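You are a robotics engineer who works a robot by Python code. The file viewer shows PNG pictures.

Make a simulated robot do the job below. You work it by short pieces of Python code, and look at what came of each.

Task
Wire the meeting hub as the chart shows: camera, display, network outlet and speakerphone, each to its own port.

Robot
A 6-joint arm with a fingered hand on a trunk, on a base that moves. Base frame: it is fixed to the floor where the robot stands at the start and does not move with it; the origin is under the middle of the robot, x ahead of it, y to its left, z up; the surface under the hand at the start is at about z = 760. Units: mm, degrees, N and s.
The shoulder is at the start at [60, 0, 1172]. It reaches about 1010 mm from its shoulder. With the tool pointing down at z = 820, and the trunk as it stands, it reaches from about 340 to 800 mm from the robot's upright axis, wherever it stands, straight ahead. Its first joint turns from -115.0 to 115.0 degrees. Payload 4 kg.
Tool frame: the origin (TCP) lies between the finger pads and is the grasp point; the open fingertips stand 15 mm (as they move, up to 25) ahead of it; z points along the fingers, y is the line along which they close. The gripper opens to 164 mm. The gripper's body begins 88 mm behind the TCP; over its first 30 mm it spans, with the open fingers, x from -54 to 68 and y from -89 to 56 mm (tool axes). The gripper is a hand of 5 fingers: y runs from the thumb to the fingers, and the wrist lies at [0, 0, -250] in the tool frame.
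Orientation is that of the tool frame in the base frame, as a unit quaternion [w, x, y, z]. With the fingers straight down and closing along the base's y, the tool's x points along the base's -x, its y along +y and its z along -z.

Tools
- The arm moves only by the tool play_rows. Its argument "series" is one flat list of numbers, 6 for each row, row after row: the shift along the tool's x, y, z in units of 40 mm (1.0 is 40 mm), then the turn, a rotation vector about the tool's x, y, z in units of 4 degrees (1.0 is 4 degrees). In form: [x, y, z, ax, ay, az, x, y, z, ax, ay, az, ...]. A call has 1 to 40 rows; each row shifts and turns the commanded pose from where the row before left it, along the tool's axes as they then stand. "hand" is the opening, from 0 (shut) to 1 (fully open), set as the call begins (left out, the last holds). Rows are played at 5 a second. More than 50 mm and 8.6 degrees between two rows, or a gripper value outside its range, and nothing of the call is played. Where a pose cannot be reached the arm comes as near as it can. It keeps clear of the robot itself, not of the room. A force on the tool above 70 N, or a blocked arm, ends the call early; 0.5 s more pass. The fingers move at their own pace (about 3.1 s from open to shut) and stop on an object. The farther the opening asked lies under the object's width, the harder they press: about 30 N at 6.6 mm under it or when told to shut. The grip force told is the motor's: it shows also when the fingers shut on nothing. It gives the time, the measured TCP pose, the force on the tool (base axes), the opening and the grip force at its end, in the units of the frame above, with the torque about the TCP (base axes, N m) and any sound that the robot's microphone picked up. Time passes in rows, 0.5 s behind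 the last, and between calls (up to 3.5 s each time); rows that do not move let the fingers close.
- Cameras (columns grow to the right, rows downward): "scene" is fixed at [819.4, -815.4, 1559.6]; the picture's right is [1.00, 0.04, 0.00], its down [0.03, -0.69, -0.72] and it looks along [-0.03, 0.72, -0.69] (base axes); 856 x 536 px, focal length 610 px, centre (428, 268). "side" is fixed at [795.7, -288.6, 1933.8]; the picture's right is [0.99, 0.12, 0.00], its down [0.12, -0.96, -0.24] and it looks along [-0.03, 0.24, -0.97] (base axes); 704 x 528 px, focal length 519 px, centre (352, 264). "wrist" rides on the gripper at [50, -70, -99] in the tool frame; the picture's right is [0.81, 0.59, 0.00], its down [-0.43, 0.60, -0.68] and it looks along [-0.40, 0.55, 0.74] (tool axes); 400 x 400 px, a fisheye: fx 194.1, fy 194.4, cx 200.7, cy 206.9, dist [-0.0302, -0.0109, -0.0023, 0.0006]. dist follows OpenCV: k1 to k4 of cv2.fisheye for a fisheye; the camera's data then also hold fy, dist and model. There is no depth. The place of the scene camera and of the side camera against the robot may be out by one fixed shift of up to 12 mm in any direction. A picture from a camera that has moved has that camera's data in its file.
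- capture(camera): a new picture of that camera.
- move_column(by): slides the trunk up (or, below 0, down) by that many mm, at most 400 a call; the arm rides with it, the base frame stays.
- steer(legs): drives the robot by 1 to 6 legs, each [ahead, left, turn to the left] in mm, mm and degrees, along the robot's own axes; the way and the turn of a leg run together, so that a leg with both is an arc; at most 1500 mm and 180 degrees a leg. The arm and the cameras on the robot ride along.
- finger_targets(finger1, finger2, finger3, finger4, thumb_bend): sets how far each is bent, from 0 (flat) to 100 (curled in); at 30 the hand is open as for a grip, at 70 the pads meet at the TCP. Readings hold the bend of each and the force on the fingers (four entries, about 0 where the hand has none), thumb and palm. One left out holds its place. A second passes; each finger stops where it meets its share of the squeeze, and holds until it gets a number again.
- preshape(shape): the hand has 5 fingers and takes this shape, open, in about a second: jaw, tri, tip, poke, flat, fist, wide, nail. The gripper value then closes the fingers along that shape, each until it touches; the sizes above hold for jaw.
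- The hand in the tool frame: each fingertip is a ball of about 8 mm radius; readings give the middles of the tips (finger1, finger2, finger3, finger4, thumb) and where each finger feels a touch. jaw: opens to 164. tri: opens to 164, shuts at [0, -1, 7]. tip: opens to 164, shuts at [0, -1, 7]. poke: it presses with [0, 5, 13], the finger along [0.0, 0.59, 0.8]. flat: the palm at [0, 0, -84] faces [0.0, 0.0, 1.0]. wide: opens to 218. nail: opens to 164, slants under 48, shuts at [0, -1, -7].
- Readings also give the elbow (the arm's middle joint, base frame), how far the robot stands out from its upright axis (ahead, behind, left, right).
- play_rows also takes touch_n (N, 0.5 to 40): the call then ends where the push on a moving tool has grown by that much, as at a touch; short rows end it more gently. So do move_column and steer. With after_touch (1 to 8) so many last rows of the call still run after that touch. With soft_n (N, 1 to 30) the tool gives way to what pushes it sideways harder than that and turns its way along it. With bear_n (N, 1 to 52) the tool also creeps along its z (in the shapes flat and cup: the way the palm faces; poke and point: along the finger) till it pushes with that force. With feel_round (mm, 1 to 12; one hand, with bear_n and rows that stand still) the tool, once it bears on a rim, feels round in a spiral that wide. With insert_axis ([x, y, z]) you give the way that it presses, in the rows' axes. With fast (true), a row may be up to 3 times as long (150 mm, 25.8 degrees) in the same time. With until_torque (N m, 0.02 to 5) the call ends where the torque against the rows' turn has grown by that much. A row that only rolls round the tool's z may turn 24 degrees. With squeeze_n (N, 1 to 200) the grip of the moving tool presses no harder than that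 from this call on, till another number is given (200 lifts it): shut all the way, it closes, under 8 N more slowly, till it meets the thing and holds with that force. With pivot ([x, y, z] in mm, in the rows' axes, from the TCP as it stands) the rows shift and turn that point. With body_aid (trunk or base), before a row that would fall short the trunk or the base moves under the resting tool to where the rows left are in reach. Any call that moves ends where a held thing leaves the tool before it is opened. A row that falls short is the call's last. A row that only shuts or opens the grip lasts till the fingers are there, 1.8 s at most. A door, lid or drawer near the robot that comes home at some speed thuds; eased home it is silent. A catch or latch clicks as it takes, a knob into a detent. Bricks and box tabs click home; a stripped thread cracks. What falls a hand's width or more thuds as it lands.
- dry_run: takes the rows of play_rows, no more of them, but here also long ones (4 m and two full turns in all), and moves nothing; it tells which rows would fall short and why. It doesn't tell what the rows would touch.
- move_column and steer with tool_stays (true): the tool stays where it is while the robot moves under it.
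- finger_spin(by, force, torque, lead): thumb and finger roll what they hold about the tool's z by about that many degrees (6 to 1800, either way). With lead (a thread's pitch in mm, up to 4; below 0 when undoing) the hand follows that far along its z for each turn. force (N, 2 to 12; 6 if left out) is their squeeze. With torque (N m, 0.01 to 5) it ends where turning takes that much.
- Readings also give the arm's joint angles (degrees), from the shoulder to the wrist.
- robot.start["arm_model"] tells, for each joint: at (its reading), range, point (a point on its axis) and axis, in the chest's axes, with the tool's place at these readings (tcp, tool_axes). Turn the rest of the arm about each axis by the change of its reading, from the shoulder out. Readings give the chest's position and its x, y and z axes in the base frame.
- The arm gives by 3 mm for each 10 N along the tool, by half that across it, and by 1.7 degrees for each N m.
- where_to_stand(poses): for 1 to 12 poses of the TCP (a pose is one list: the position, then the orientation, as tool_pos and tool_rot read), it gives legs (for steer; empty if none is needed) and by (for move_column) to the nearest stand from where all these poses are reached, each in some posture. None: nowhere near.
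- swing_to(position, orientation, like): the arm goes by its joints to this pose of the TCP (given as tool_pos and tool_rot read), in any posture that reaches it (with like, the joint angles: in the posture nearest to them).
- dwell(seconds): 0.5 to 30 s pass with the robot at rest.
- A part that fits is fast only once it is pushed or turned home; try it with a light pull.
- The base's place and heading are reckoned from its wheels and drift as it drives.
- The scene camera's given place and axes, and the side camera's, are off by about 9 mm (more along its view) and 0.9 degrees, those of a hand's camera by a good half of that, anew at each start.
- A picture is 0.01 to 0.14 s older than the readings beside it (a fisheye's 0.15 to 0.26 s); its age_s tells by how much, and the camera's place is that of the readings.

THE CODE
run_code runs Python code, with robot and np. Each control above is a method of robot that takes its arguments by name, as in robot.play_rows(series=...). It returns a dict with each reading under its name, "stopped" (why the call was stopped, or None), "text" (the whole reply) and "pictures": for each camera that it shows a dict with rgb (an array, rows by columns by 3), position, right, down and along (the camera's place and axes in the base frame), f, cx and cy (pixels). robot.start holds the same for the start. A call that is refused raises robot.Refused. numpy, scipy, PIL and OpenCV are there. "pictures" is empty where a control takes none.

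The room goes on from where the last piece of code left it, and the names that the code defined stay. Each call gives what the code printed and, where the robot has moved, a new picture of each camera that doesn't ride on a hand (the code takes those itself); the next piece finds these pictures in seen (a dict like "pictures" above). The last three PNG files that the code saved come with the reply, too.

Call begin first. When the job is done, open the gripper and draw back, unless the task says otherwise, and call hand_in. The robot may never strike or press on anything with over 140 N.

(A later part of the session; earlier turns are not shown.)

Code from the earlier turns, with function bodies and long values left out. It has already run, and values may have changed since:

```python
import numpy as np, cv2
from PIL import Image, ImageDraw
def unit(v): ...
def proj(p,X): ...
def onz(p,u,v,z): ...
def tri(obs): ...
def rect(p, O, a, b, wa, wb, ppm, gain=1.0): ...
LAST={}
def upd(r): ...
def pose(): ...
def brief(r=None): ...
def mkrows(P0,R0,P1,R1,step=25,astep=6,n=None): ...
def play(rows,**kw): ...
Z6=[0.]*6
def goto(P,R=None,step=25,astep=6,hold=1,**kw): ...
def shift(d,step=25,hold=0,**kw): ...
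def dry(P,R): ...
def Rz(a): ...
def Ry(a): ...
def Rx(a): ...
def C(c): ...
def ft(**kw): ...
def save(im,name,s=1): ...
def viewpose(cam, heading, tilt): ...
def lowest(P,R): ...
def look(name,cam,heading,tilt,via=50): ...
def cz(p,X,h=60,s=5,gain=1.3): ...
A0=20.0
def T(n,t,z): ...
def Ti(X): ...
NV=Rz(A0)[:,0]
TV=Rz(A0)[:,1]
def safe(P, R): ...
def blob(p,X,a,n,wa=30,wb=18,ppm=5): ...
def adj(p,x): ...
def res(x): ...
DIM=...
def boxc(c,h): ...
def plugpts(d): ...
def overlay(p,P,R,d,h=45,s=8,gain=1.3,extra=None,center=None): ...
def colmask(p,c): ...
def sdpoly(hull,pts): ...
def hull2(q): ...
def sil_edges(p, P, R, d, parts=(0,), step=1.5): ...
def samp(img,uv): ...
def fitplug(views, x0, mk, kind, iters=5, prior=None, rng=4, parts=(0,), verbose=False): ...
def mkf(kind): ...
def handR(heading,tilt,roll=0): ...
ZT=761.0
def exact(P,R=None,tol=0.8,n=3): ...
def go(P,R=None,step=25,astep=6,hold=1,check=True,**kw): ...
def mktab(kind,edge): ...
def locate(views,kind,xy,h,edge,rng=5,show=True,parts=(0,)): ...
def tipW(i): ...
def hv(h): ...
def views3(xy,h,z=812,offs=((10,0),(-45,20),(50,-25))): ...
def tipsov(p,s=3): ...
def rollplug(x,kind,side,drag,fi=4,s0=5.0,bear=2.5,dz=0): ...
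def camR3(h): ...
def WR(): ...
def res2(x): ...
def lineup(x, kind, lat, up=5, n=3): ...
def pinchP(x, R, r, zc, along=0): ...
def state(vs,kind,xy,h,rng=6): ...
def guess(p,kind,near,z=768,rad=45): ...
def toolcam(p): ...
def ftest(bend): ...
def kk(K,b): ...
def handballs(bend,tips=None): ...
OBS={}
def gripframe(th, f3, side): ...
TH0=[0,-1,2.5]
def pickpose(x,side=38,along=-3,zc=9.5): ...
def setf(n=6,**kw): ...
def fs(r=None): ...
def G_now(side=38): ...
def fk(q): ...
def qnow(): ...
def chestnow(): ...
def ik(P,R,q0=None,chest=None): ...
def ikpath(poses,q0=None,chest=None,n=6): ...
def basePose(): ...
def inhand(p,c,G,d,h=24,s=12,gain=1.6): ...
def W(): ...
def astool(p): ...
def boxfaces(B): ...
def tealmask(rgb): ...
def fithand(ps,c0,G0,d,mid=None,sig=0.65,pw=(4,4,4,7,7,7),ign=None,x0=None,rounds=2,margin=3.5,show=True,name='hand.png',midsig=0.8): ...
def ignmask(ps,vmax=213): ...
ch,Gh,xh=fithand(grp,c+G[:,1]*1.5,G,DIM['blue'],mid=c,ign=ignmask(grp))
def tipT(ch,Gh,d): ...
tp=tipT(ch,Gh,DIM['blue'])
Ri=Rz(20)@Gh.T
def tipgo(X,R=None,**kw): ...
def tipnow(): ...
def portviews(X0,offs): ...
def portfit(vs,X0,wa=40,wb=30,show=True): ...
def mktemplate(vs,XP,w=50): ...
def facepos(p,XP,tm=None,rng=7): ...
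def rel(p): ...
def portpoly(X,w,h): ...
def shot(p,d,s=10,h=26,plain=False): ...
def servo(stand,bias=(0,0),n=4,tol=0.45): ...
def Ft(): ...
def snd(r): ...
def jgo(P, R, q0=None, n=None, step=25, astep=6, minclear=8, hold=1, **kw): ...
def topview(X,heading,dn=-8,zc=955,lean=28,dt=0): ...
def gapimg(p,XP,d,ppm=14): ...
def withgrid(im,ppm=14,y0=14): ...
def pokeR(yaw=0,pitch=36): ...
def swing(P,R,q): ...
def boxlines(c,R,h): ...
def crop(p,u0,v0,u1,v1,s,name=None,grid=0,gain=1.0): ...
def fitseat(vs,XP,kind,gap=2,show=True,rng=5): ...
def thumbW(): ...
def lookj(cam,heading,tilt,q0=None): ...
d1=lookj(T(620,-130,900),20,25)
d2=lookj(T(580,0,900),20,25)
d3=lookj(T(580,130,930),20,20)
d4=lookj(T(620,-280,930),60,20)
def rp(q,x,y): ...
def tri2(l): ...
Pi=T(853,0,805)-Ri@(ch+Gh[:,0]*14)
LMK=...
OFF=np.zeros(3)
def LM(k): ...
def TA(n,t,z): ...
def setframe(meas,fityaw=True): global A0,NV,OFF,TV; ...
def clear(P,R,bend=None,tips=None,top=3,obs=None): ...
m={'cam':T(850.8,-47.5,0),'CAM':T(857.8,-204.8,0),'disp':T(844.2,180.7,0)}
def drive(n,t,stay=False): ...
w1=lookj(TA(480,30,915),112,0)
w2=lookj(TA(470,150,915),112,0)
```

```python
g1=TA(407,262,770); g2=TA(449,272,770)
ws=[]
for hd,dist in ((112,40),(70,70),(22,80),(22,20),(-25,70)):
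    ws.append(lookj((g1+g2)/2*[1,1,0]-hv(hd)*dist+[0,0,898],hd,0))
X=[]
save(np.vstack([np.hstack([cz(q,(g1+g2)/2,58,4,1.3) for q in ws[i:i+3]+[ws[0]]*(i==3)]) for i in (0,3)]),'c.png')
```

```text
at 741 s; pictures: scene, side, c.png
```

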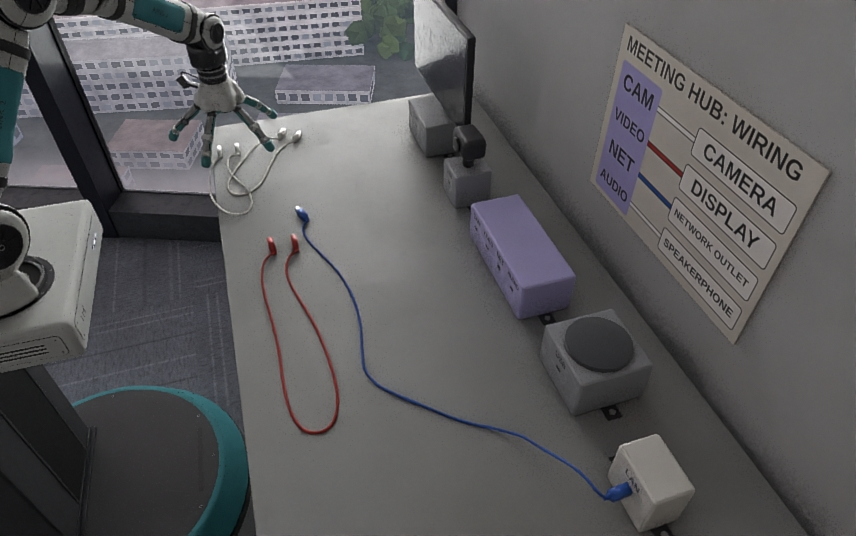

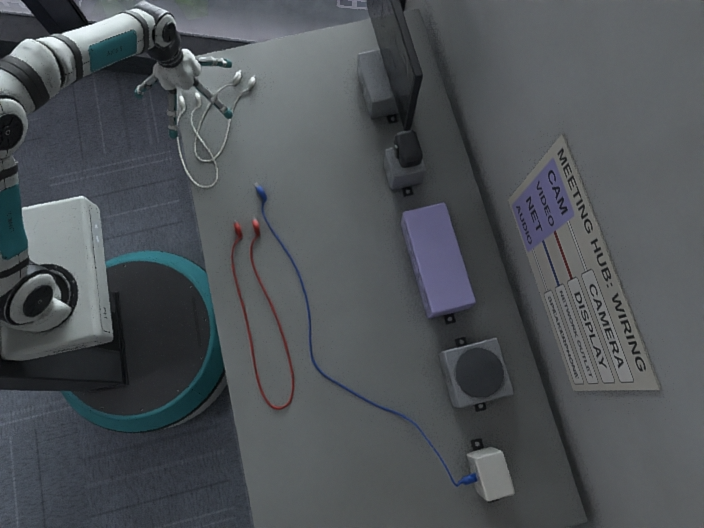

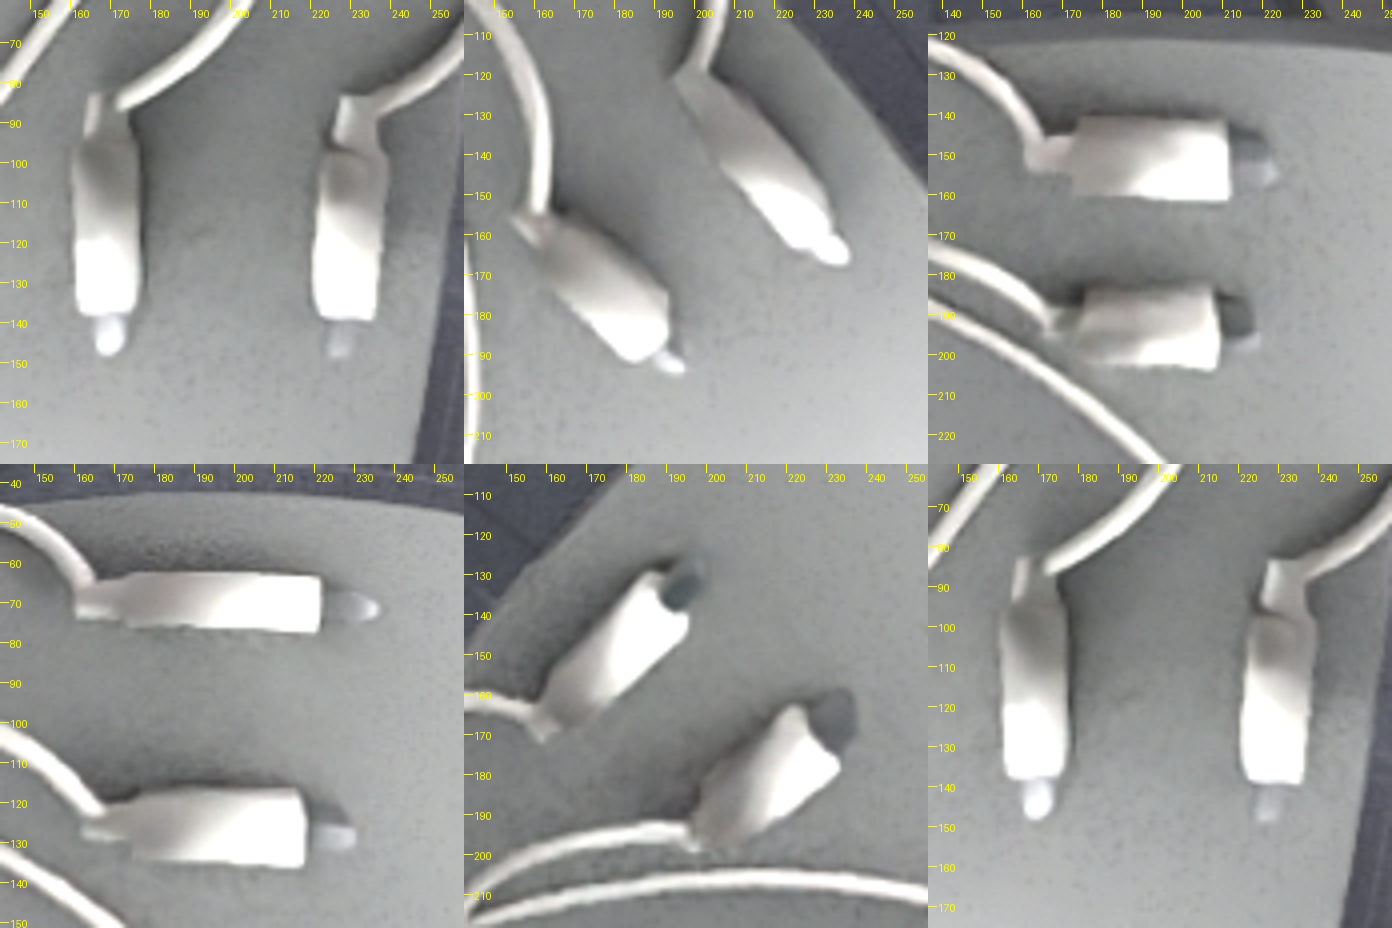

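```python
DIM['blue'].update(L=28,tl=11); DIM['white'].update(L=28,Wd=17,H=9,tl=9)
X1,e=tri([(ws[0],229.5,118),(ws[2],192,151),(ws[3],197,70)]); X2,e2=tri([(ws[0],169,116),(ws[2],192,193),(ws[3],196,126)]); print(Ti(X1)-OFF,e,Ti(X2)-OFF,e2)
def mk2(i):
    def mk(x,p):
        d=dict(DIM['white']); d['L'],d['Wd'],d['H'],d['tl']=x[4:8]
        return x[:3],Rz(x[3])@Rx(90),d
    return mk
ims=[]
for X in (X1,X2):
    xw=fitplug(ws,[*X,112,28,17,9,9],mk2(0),'white',prior=[10]*8,rng=3,parts=(0,1),verbose=True); print(xw)
    ims.append(np.hstack([overlay(q,*mk2(0)(xw,0),h=36,s=5,gain=1.2) for q in ws[:4]]))
    if X is X1: xw1=xw
xw2=xw
save(np.vstack(ims),'c.png')
```

```text
[410.   264.76 772.55] [array([-0.37, -0.59]), array([0.41, 0.55]), array([ 0.13, -0.9 ])] [449.61 263.63 771.62] [array([-0.19, -0.12]), array([0.28, 0.19]), array([-0.22, -0.38])]
n 319 med abs 0.29 rms 0.53
[283.41 383.11 771.39 109.97  27.67  14.83   8.74   8.16]
n 293 med abs 0.39 rms 0.67
[320.51 396.72 771.91 111.19  27.64  14.04   8.51   8.  ]
at 741 s; pictures: c.png
```

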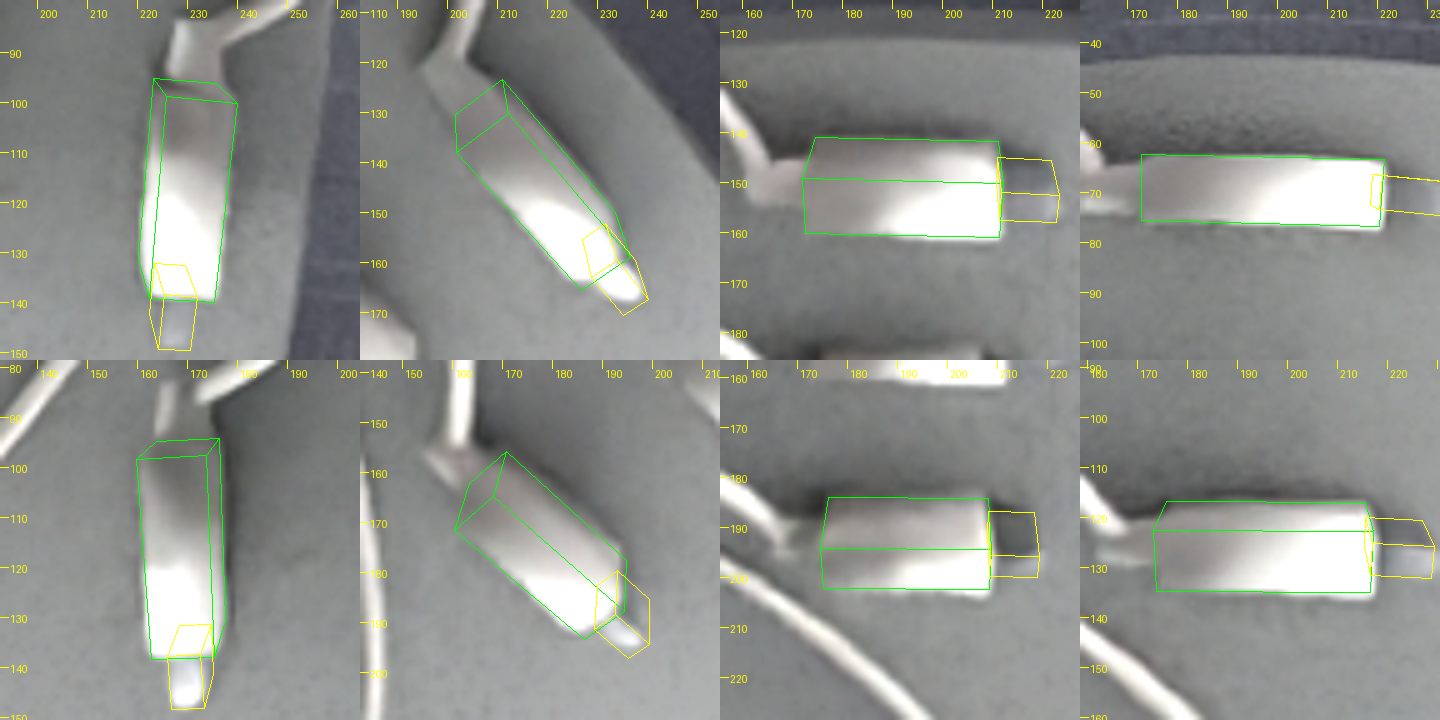

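```python
DIM['white'].update(L=28,Wd=15.6,H=8.7,tl=8.5)
def setpinch(f3=59):
    P,R=pose(); assert clear(P,R,[0,0,0,0,0],None,1)[0][2]>0 or True
    play([Z6],squeeze_n=200)
    setf(finger1=0,finger3=52,thumb_bend=30); setf(finger4=100); setf(finger2=100); setf(thumb_bend=72,finger3=f3); print(LAST['bend'],LAST['fingertips'])
def pickpose(X,h,kind,side=38,along=-5.5,dz=0.5):
    d=DIM[kind]; m=unit(np.array([-12,18.5,6.])); f3=np.array(TH0)+m*(d['H']+10.8)
    c,G=gripframe(TH0,f3,side); R=Rz(h)@Rx(-90)@G.T
    return np.array(X[:3])+[0,0,dz]+hv(h)*along-R@c,R
def plugbox(X,kind,hw=None):
    c=Ti(X[:3])-OFF; d=DIM[kind]; a=np.radians(X[3]-A0); ex=abs(np.cos(a))*22+abs(np.sin(a))*d['H']/2; ey=abs(np.sin(a))*22+abs(np.cos(a))*d['H']/2
    return (c[0]-ex,c[0]+ex,c[1]-ey,c[1]+ey,755,c[2]+d['Wd']/2)
shift([0,0,70]); setpinch()
P,R=pickpose(xw1,xw1[3],'white'); L=hv(xw1[3]+90)
print(clear(P+L*3,R,top=5,obs={'w2':plugbox(xw2,'white')})); print(ik(P,R,np.array([-50,20,120,60,40,-60.])),qnow())
```

```text
[4.0, 90.0, 59.0, 100.0, 73.0] [[110.4, -35.8, -9.5], [-8.5, -13.2, -28.6], [-18.2, 25.1, 7.7], [21.2, 6.1, -51.2], [0.0, -3.2, 3.0]]
[('table', 'f5tip', 1.4), ('table', 'f5mid', 3.8), ('table', 'f3tip', 4.9), ('w2', 'f3tip', 5.1), ('w2', 'f3mid', 9.3)]
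(array([ -49.81,   19.72,  129.6 ,  128.2 ,   13.69, -103.33]), np.float64(3.0614781485936696e-13)) [-51.8  27.3  88.7   0.1  63.5  60.1]
at 761 s; pictures: scene, side
```

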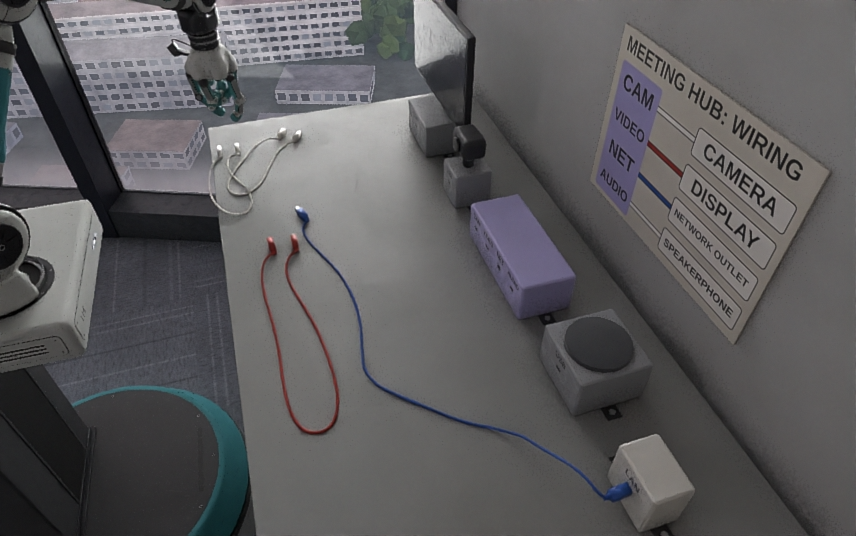

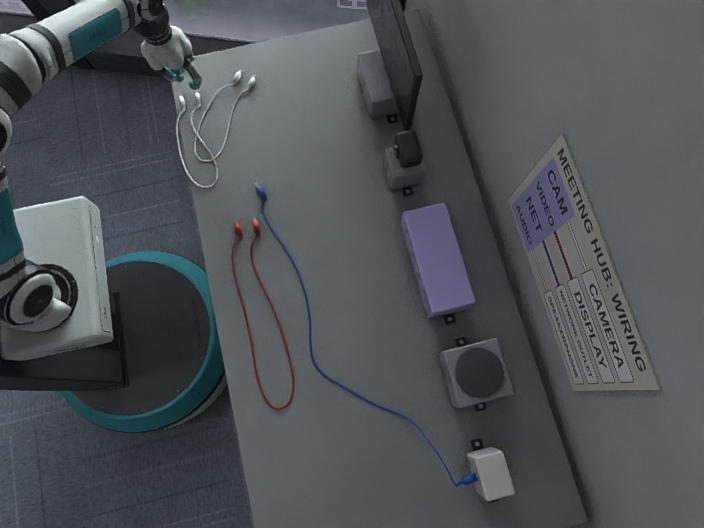

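```python
cp,hd=chestnow()
Rins=Rz(A0)@Gh.T
for dz in (0,-60,-110):
    c_=(cp+[0,0,dz],hd)
    print(dz,ik(P,R,np.array([-50,20,120,60,40,-60.]),c_)[0].round(0),[ik(LM(k)-Rins@tp,Rins,np.array([0,55,80,100,60,0.]),c_)[0].round(0) for k in('cam','CAM')])
r=upd(robot.move_column(by=-100,tool_stays=True)); print(r['stopped'],r['chest position'],qnow())
q,e=ik(P+[0,0,60],R,np.array([-50,20,120,60,40,-60.])); print(q)
jgo(P+[0,0,60],R,q); print(qnow())
go(P+[0,0,22]+L*4-hv(xw1[3])*20,R,step=10,hold=4); a=W()
def mkw(kind,z):
    def mk(x,p): return np.array([x[0],x[1],z+x[3]]),Rz(x[2])@Rx(90),DIM[kind]
    return mk
x=fitplug([a],[xw1[0],xw1[1],xw1[3],0],mkw('white',xw1[2]),'white',prior=[3,3,2,0.5],rng=3,parts=(0,1),verbose=True); print(x,xw1[:4])
save(np.hstack([overlay(a,*mkw('white',xw1[2])(x,0),h=50,s=8,gain=1.1),np.array(Image.fromarray(a['rgb']).resize((800,800)))]),'c.png')
```

```text
0 [ -50.   20.  130.  128.   14. -103.] [array([  5.,  55.,  84., 111.,  60.,  -1.]), array([19., 61., 74., 97., 68.,  7.])]
-60 [-50.  11. 129.  88.  11. -63.] [array([  5.,  49.,  86., 108.,  59.,   4.]), array([19., 54., 76., 95., 68., 12.])]
-110 [-50.   6. 127.  54.  13. -28.] [array([  5.,  44.,  87., 106.,  58.,   9.]), array([19., 49., 77., 94., 68., 16.])]
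None [71.7, -178.2, 870.3] [-51.9  23.1  80.1   0.1  76.3  60.2]
[-49.85   0.47 124.41  34.61  19.06  -7.41]
[-50.2   0.5 124.2  33.7  18.9  -6.4]
n 48 med abs 0.3 rms 0.5
[281.06 376.16 109.08  -0.05] [283.41 383.11 771.39 109.97]
at 768 s; pictures: scene, side, c.png
```

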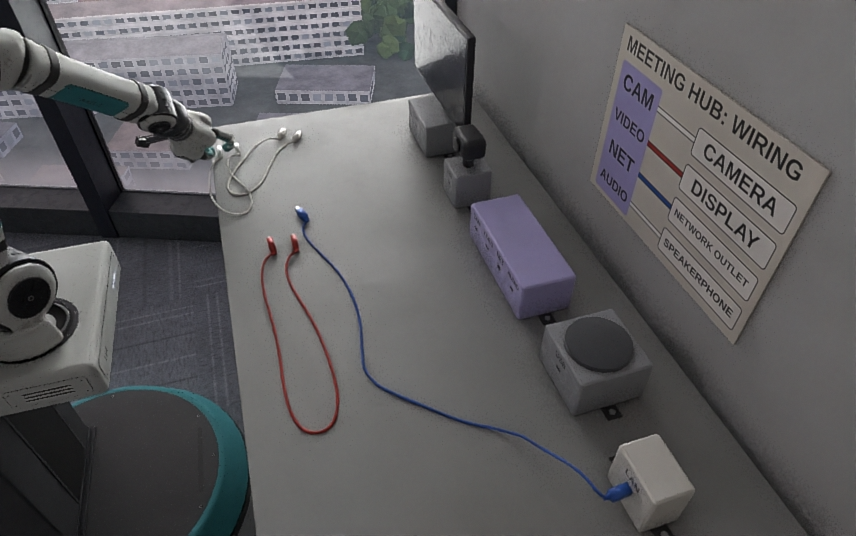

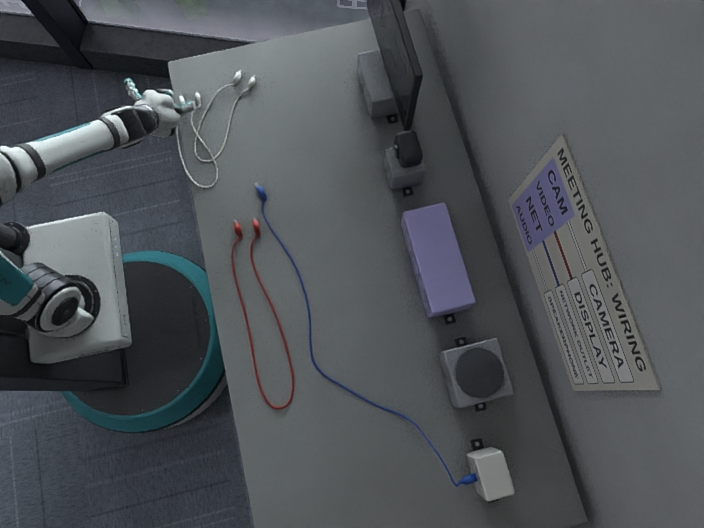

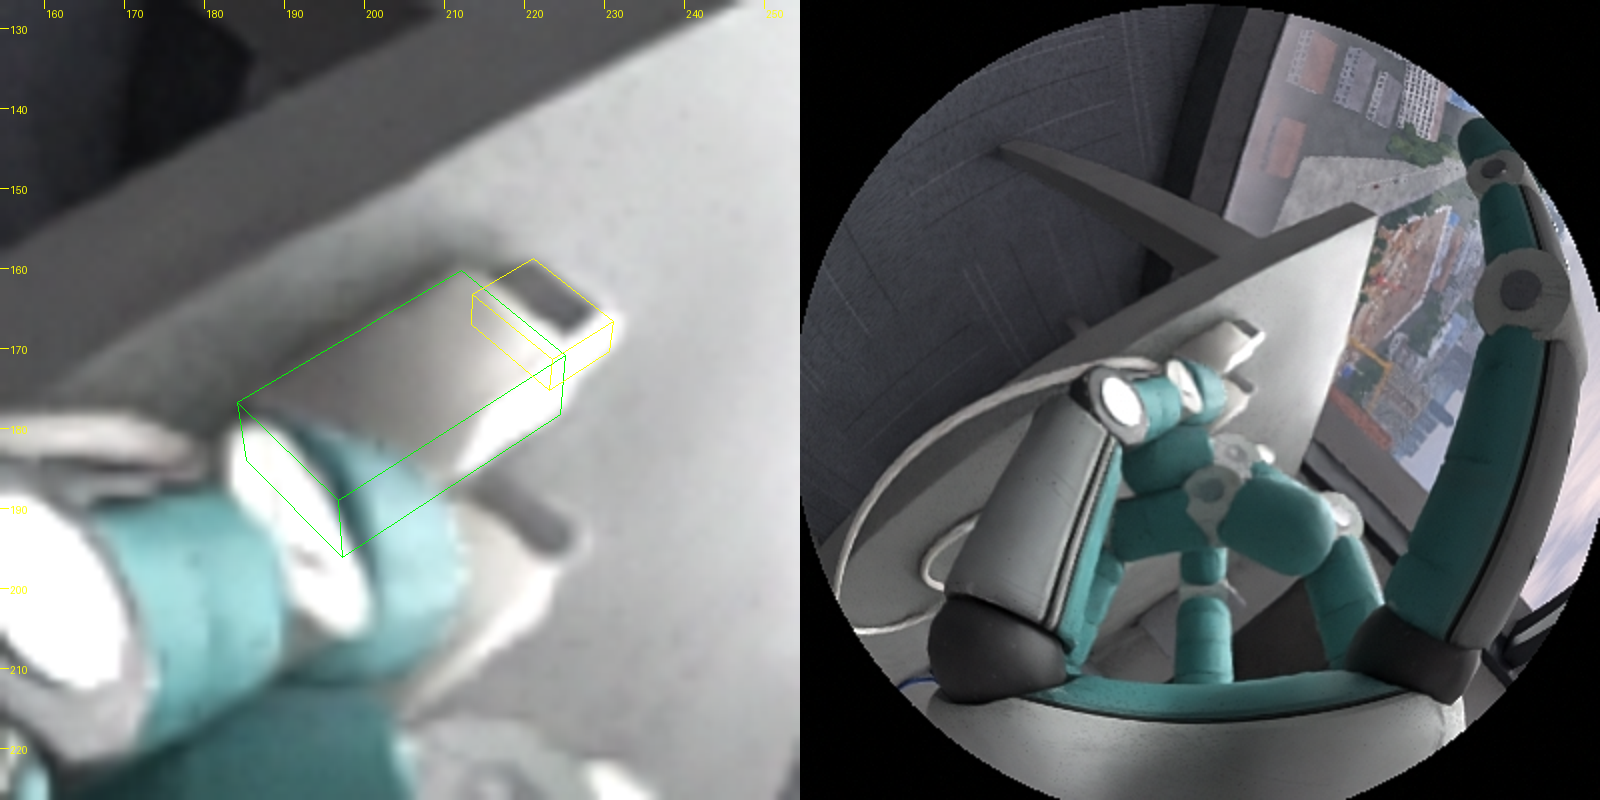

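```python
def refine(X,h,kind,R,P,offs=((-25,4,22),(-10,-30,50),(10,30,60),(-45,-30,35)),zp=3,rng=3.5,parts=None):
    vs=[]
    for o in offs:
        go(P+Rz(h)@np.array(o,float),R,step=15,hold=4,check=False); vs.append(W())
    mk=mkw(kind,X[2]); parts=parts or ((0,1) if kind=='white' else (0,))
    x=fitplug(vs,[X[0],X[1],h,0],mk,kind,prior=[6,6,4,zp],rng=rng,iters=6,parts=parts,verbose=True)
    save(np.hstack([overlay(q,*mk(x,0),h=32,s=6,gain=1.15) for q in vs]),'fit.png')
    out=np.array([x[0],x[1],X[2]+x[3],x[2]]); print('refined',out,'moved',out[:3]-X[:3]); return out
xa=refine(xw1[:3]-[0,0,2],xw1[3],'white',R,P)
```

```text
n 193 med abs 0.44 rms 0.69
refined [284.68 382.08 768.86 108.33] moved [ 1.27 -1.03 -0.53]
at 775 s; pictures: scene, side, fit.png
```

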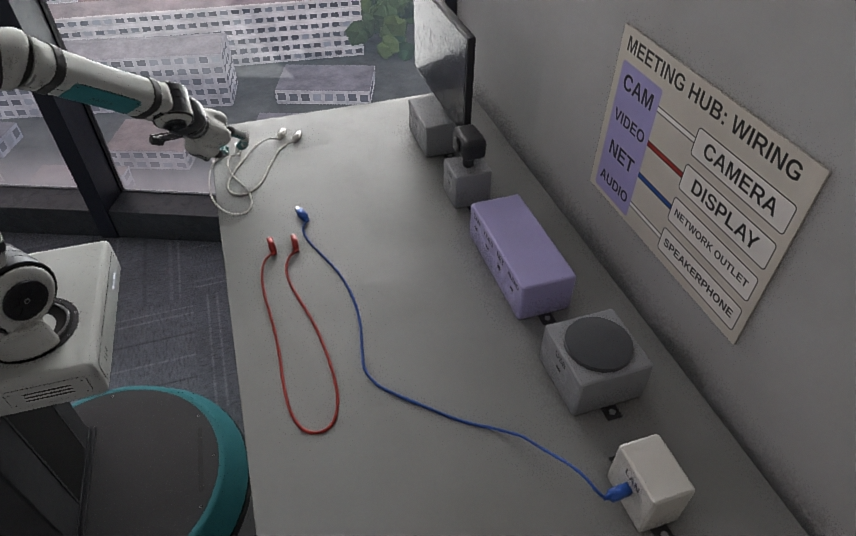

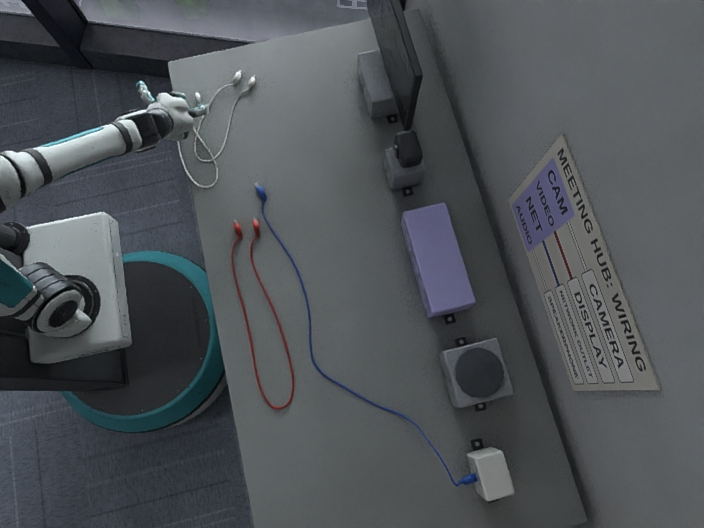

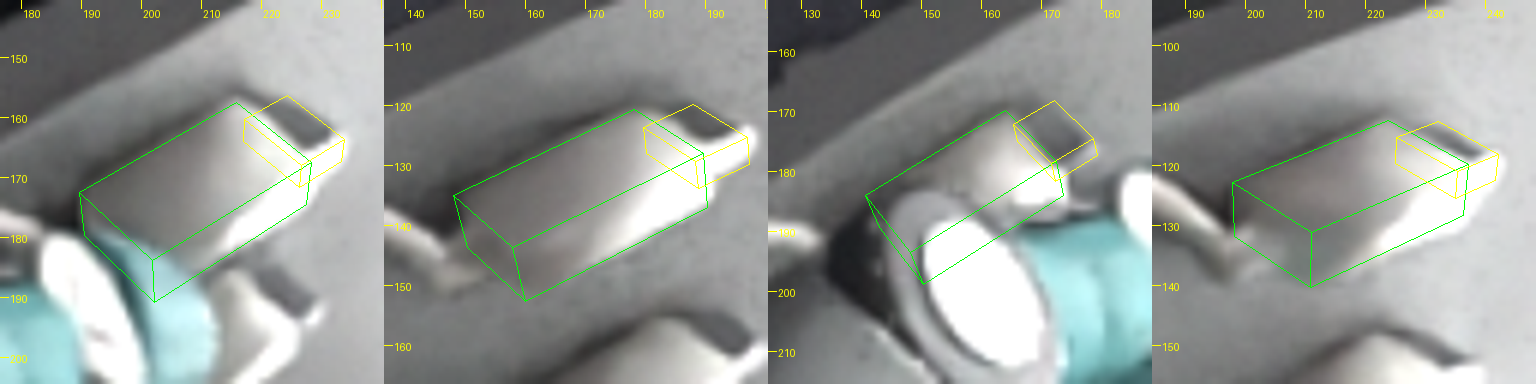

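```python
DIM['white'].update(Wd=16)
def lowerto(X,h,kind,dz,off=3,**kw):
    P,R=pickpose(X,h,kind,dz=dz,**kw); L=hv(h+90)
    go(P+L*off+[0,0,28],R,step=15,check=False); exact(P+L*off+[0,0,20],R,tol=1.0)
    e=P+L*off-pose()[0]; r=shift(e,step=1.5,touch_n=2.5,hold=1)
    print('lowered',r['stopped'],'off',Rz(h).T@(pose()[0]-P),r['finger forces'])
    if not r['stopped']:
        e=P+L*0.5-pose()[0]; shift(e,step=1.5,hold=2); print('off',Rz(h).T@(pose()[0]-P))
    return P,R
def lightclose():
    play([Z6],squeeze_n=12)
    for i in range(3): r=ft(finger3=72); fs()
P,R=lowerto(xa,109.3,'white',1.3); a=W()
lightclose(); b=W()
save(np.hstack([overlay(q,xa[:3],Rz(109.3)@Rx(90),DIM['white'],h=40,s=9,gain=1.1) for q in (a,b)]),'c.png')
```

```text
lowered None off [-0.35  2.92  2.53] [0.1, 0.0, 0.1, 0.0, 0.1, 0.1]
off [-0.56 -0.4   0.63]
bend [4.0, 89.0, 63.0, 100.0, 73.0] f3 [-12.1  17.1   8. ] th [ 0.5 -2.7  2.4] dist 24.1 skew 13 ff [0.0, 0.0, 0.7, 0.0, 0.4, 0.0] F [0.04, -0.07, 0.02]
bend [4.0, 89.0, 62.0, 100.0, 73.0] f3 [-11.3  16.2  11.3] th [0.2 0.  0.2] dist 22.8 skew 29 ff [0.1, 0.1, 5.1, 0.1, 2.8, 0.0] F [-0.05, -0.65, 1.83]
bend [4.0, 89.0, 63.0, 100.0, 73.0] f3 [-11.   16.3  10.6] th [-0.3  0.2  0.5] dist 21.8 skew 28 ff [0.0, 0.0, 4.7, 0.1, 3.9, 0.0] F [0.04, -0.95, 2.58]
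at 786 s; pictures: scene, side, c.png
```

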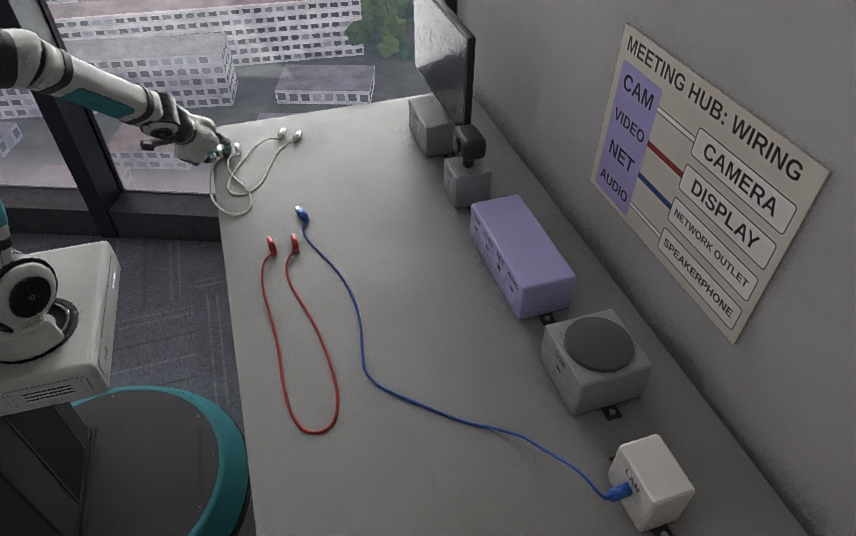

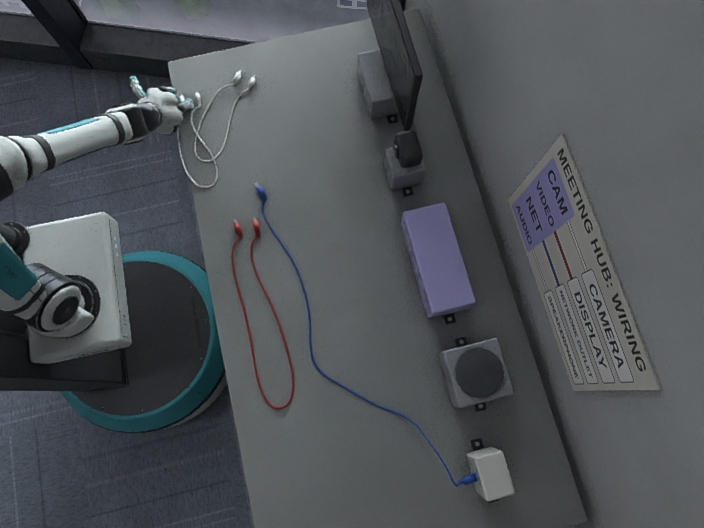

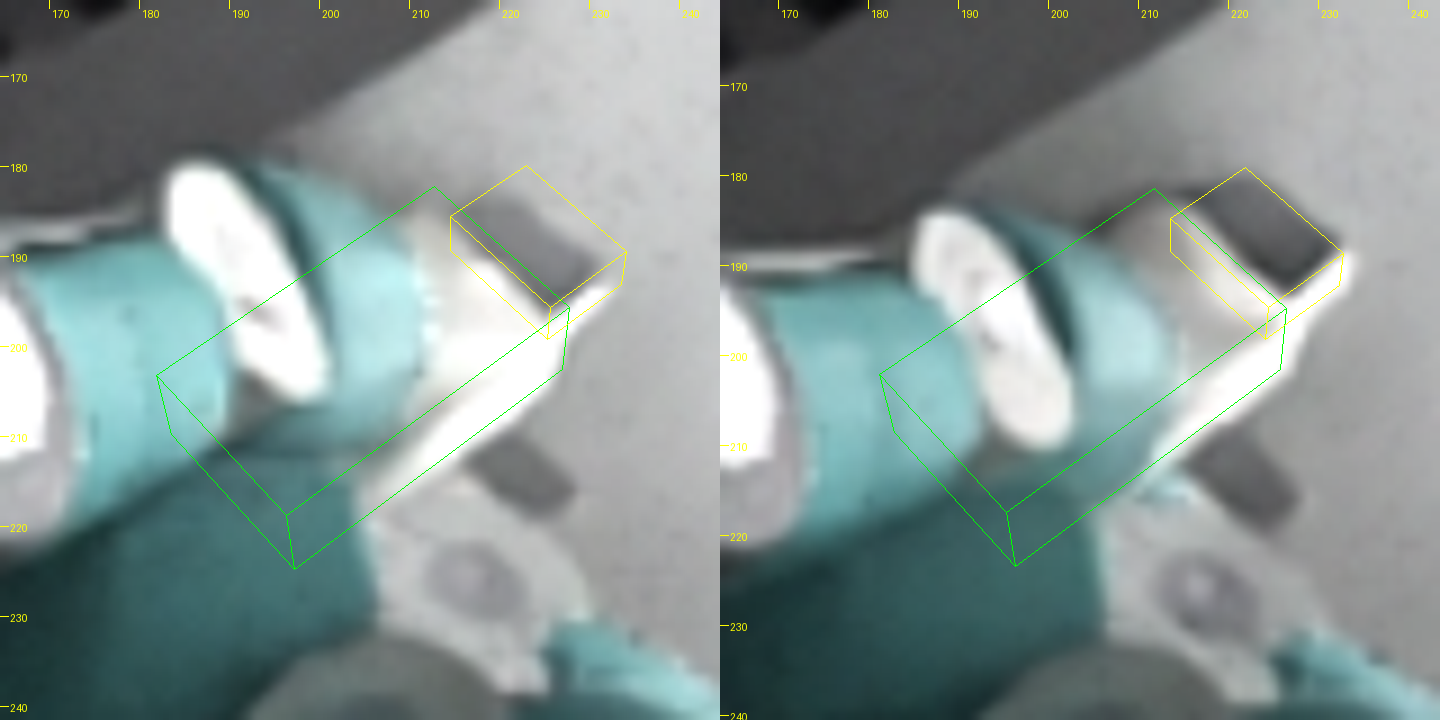

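```python
import inspect
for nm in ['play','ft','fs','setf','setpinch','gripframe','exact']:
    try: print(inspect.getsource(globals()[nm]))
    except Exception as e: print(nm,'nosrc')
r=play([Z6],squeeze_n=30)
for i in range(2):
    r=ft(finger3=74,thumb_bend=73); fs()
print(Ft())
p=W(); save(crop(p,200,200,70,5) if False else cv2.resize(p['rgb'][130:270,130:270],None,fx=6,fy=6,interpolation=cv2.INTER_CUBIC),'w.png')
```

```text
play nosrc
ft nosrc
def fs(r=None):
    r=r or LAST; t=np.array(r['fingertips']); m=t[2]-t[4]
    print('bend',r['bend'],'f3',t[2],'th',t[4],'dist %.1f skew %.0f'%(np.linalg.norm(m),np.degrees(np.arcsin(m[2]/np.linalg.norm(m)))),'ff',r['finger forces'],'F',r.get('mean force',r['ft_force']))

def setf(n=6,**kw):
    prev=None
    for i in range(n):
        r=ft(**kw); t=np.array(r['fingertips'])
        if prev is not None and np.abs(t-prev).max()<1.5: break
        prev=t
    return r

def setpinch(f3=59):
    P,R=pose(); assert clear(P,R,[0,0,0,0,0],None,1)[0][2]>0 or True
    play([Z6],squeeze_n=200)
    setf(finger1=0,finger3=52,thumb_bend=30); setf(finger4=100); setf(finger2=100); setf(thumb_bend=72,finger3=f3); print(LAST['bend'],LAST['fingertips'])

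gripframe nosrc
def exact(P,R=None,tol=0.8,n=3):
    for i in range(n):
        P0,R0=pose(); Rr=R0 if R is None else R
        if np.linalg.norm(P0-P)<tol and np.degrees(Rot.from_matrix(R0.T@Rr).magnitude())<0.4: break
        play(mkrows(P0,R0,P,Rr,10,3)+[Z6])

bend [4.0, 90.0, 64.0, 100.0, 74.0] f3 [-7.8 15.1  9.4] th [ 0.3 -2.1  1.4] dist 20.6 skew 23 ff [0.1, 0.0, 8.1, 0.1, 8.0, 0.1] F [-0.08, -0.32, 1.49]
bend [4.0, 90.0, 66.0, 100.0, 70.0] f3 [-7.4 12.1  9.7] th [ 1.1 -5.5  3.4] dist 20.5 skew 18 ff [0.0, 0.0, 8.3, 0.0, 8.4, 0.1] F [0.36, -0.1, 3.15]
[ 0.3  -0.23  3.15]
at 788 s; pictures: scene, side, w.png
```

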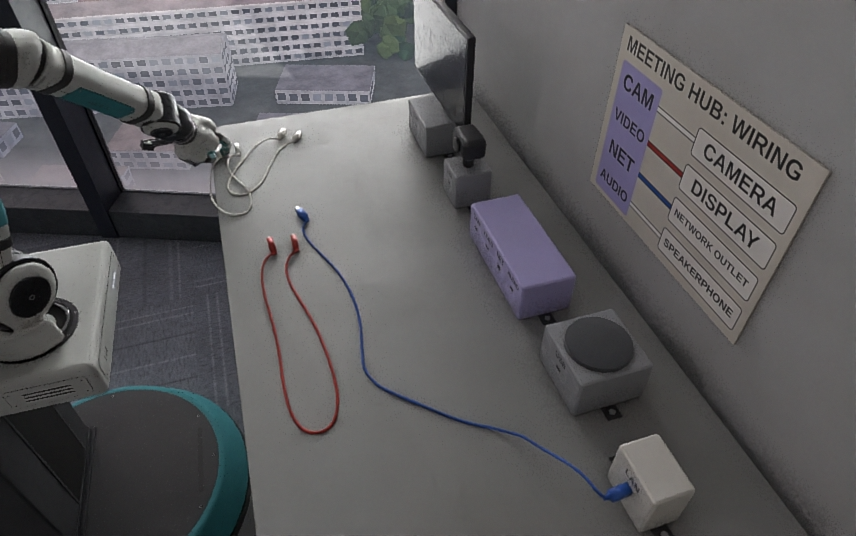

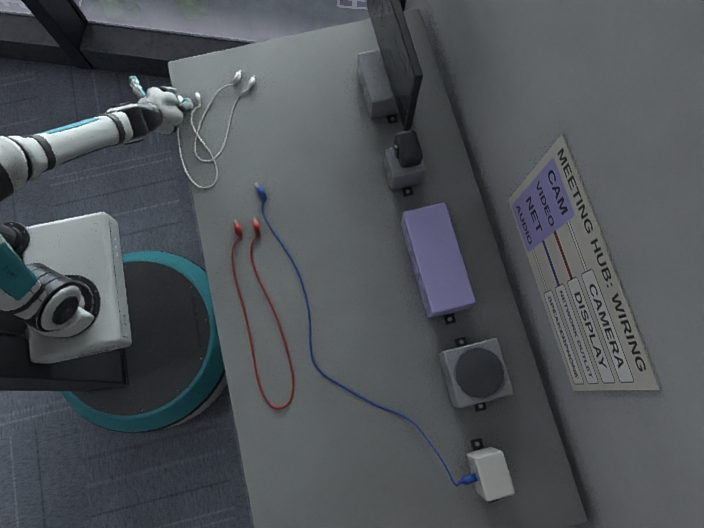

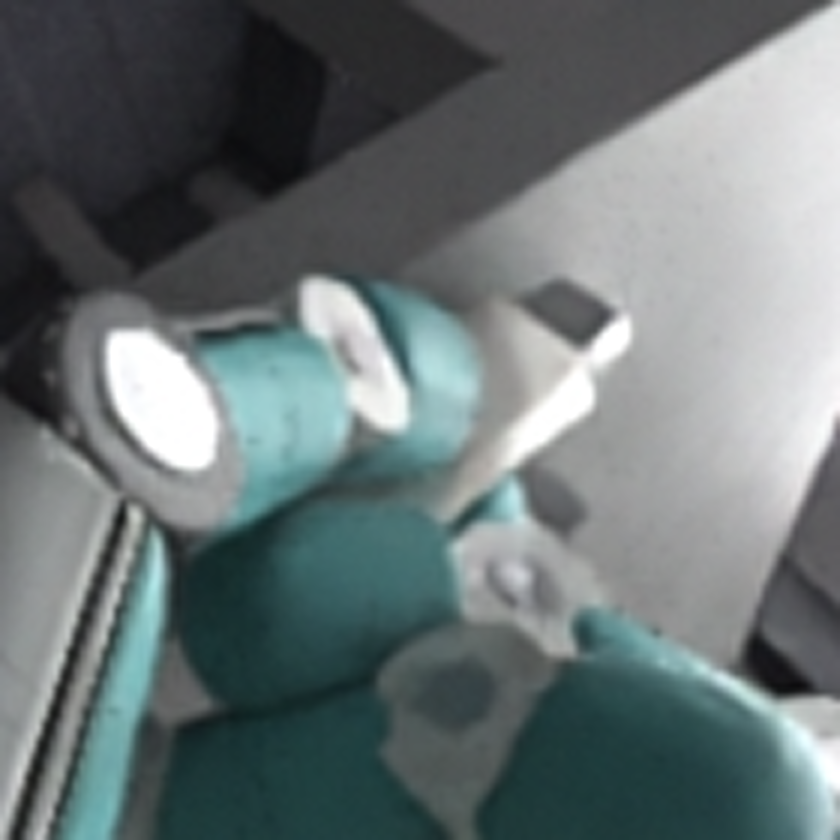

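```python
r=ft(finger3=74,thumb_bend=75); fs()
r=shift(np.array([0,0,12.]),step=3,hold=2); fs()
p=W(); a=cv2.resize(p['rgb'][130:270,130:270],None,fx=5,fy=5,interpolation=cv2.INTER_CUBIC)
save(a,'w.png')
```

```text
bend [4.0, 90.0, 63.0, 100.0, 79.0] f3 [-6.1 19.4  9.9] th [-0.1  2.1 -0.2] dist 20.9 skew 29 ff [0.0, 0.0, 13.3, 0.0, 13.4, 0.0] F [0.01, 0.27, 0.92]
bend [4.0, 90.0, 63.0, 100.0, 79.0] f3 [-6.1 19.4  9.9] th [-0.1  2.1 -0.2] dist 20.9 skew 29 ff [0.1, 0.1, 13.5, 0.0, 13.3, 0.0] F [-0.12, -1.03, 0.19]
at 791 s; pictures: scene, side, w.png
```

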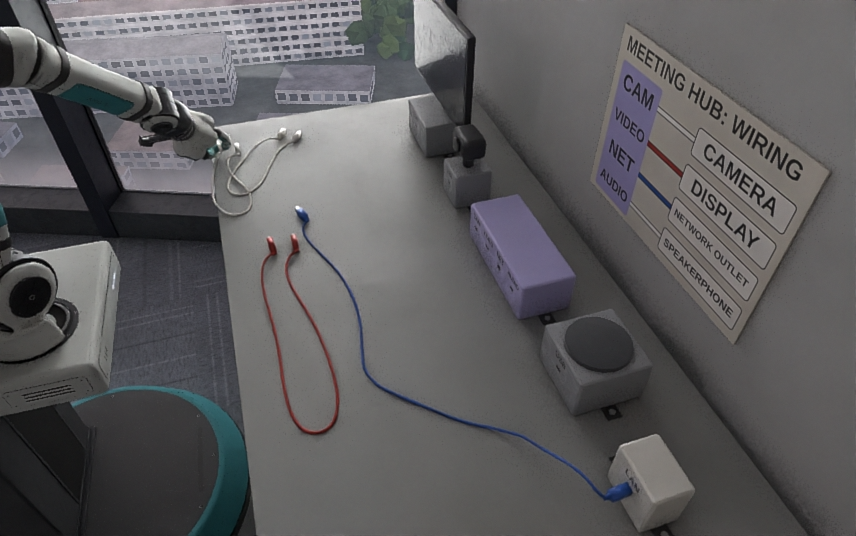

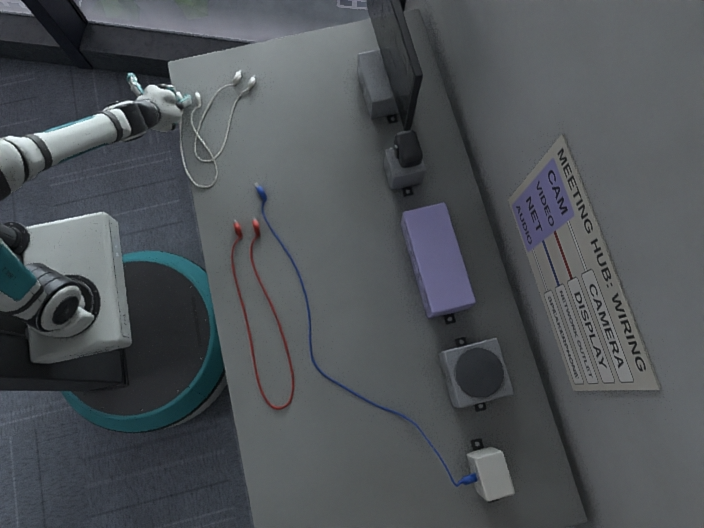

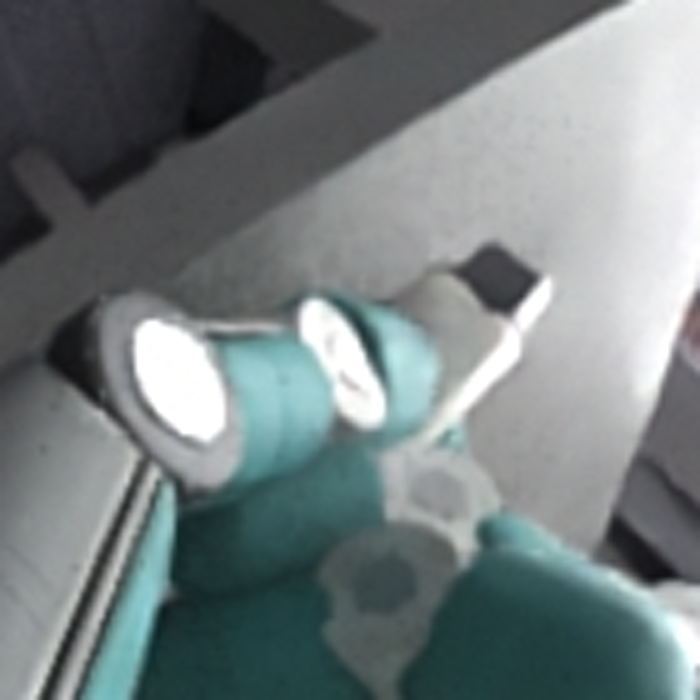

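```python
kind='white'; D=DIM[kind]
c,G=G_now(); print(c,G.round(2))
Ri=Rz(A0)@G.T; print('tool axes in canon',(Rz(A0).T@Ri).round(2))
tp=c+G[:,0]*(5.5+D['L']/2+D['tl'])
print(LMK, OBS)
for nm in ['cam','CAM']:
    for ins in [-12,0,8]:
        P=LM(nm)+T(ins,0,0)-Ri@tp; q,e=ik(P,Ri); print(nm,ins,clear(P,Ri,top=4),q.round(),round(e,1))
print(qnow().round(), Ti(pose()[0])-OFF)
```

```text
[-3.1  10.75  4.85] [[ 0.84 -0.46  0.29]
 [-0.02 -0.56 -0.83]
 [ 0.54  0.69 -0.48]]
tool axes in canon [[ 0.84 -0.02  0.54]
 [-0.46 -0.56  0.69]
 [ 0.29 -0.83 -0.48]]
{'CAM': (853, -219), 'VIDEO': (853, -275), 'NET': (853, -331), 'AUDIO': (853, -387), 'cam': (853, -61.6), 'disp': (853, 167), 'spk': (853, -566), 'lan': (853, -767)} {'hub': (853, 955, -421, -184, 761, 841), 'cam': (853, 930, -99, -24, 761, 841), 'camhead': (874, 912, -101, -22, 872, 917), 'lens': (862, 880, -79, -44, 875, 910), 'stem': (882, 904, -72, -51, 840, 875), 'disp': (853, 945, 95, 239, 761, 841), 'mon': (898, 920, -8, 342, 865, 1100), 'spk': (853, 980, -630, -502, 761, 850), 'lan': (853, 915, -808, -726, 761, 841), 'lanplug': (810, 853, -777, -757, 795, 815), 'wall': (1040, 1200, -1300, 600, 700, 2000), 'card': (800, 1050, -1300, -1010, 761, 1100)}
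cam -12 [('camhead', 'f1tip', -11.8), ('camhead', 'f1mid', 2.1), ('lens', 'f1tip', 18.4), ('stem', 'f1tip', 18.4)] [ 3. 40. 82. 78. 49. 52.] 0.0
cam 0 [('camhead', 'f1tip', -7.0), ('camhead', 'f1mid', 2.1), ('camhead', 'f1prox', 15.0), ('table', 'f3prox', 18.9)] [ 2. 42. 79. 77. 49. 54.] 0.0
cam 8 [('camhead', 'f1tip', -6.7), ('camhead', 'f1mid', 2.1), ('camhead', 'f1prox', 11.5), ('cam', 'f3tip', 12.0)] [ 2. 43. 77. 76. 49. 55.] 0.0
CAM -12 [('table', 'f3prox', 18.9), ('table', 'f3mid', 18.9), ('table', 'f3tip', 21.5), ('hub', 'f3tip', 32.0)] [17. 45. 73. 71. 61. 53.] 0.0
CAM 0 [('table', 'f3prox', 18.9), ('table', 'f3mid', 18.9), ('hub', 'f3tip', 20.0), ('hub', 'f5tip', 20.0)] [16. 47. 70. 70. 61. 54.] 0.0
CAM 8 [('hub', 'f3tip', 12.0), ('hub', 'f5tip', 12.0), ('hub', 'f2prox', 14.7), ('hub', 'f2mid', 14.7)] [16. 48. 67. 69. 62. 56.] 0.0
[-50.   5. 128.  53.  13. -26.] [398.66 256.4  783.1 ]
at 791 s; pictures: none, as the robot has not moved
```

```python
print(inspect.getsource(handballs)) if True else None
b0=list(LAST['bend'])
for b1 in [0,20,30,40,45,50,55,60]:
    b=[b1]+b0[1:]
    out=[]
    for ins in [-12,0,8]:
        P=LM('cam')+T(ins,0,0)-Ri@tp
        out.append([x for x in clear(P,Ri,b,None,top=30) if x[1].startswith('f1')][0])
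    hb=[x for x in handballs(b,None) if x[2]=='f1tip'][0]
    print(b1,out,'tip rel plugtip',Ti(Ri@(hb[0]-tp)).round(),'now',[x for x in clear(*pose(),b,None,top=30) if x[1].startswith('f1')][0])
```

```text
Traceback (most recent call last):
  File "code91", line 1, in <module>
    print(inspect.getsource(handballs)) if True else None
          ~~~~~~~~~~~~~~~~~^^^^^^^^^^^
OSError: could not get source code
at 791 s; pictures: none, as the robot has not moved
```

```python
b0=list(LAST['bend'])
for b1 in [0,20,30,40,45,50,55,60]:
    b=[b1]+b0[1:]
    out=[]
    for ins in [-12,0,8]:
        P=LM('cam')+T(ins,0,0)-Ri@tp
        out.append([x for x in clear(P,Ri,b,None,top=300) if x[1].startswith('f1')][0])
    hb=[x for x in handballs(b,None) if x[2]=='f1tip'][-1]
    print(b1,out,'tip rel plugtip',Ti(Ri@(hb[0]-tp)).round(),'now',[x for x in clear(*pose(),b,None,top=300) if x[1].startswith('f1')][0])
```

```text
0 [('camhead', 'f1tip', -8.6), ('camhead', 'f1tip', -5.6), ('camhead', 'f1tip', -4.5)] tip rel plugtip [ 61. -39.  81.] now ('table', 'f1tip', 50.9)
20 [('camhead', 'f1tip', -10.9), ('camhead', 'f1tip', -10.9), ('camhead', 'f1tip', -10.9)] tip rel plugtip [ 54. -26.  67.] now ('table', 'f1tip', 37.8)
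30 [('camhead', 'f1tip', -6.7), ('camhead', 'f1mid', -11.4), ('camhead', 'f1mid', -11.4)] tip rel plugtip [ 49. -17.  56.] now ('table', 'f1tip', 29.1)
40 [('stem', 'f1tip', 0.8), ('stem', 'f1tip', -6.3), ('camhead', 'f1mid', -7.6)] tip rel plugtip [ 32. -12.  46.] now ('table', 'f1tip', 24.5)
45 [('cam', 'f1tip', -4.0), ('cam', 'f1tip', -4.0), ('stem', 'f1tip', -8.9)] tip rel plugtip [24. -9. 40.] now ('table', 'f1tip', 22.2)
50 [('cam', 'f1tip', -9.4), ('cam', 'f1tip', -9.4), ('cam', 'f1tip', -9.4)] tip rel plugtip [16. -7. 35.] now ('table', 'f1tip', 20.0)
55 [('cam', 'f1tip', -3.6), ('cam', 'f1tip', -14.9), ('cam', 'f1tip', -14.9)] tip rel plugtip [ 8. -4. 29.] now ('table', 'f1tip', 17.6)
60 [('cam', 'f1tip', 4.3), ('cam', 'f1tip', -7.5), ('cam', 'f1tip', -15.2)] tip rel plugtip [-1. -1. 24.] now ('table', 'f1tip', 15.2)
at 791 s; pictures: none, as the robot has not moved
```

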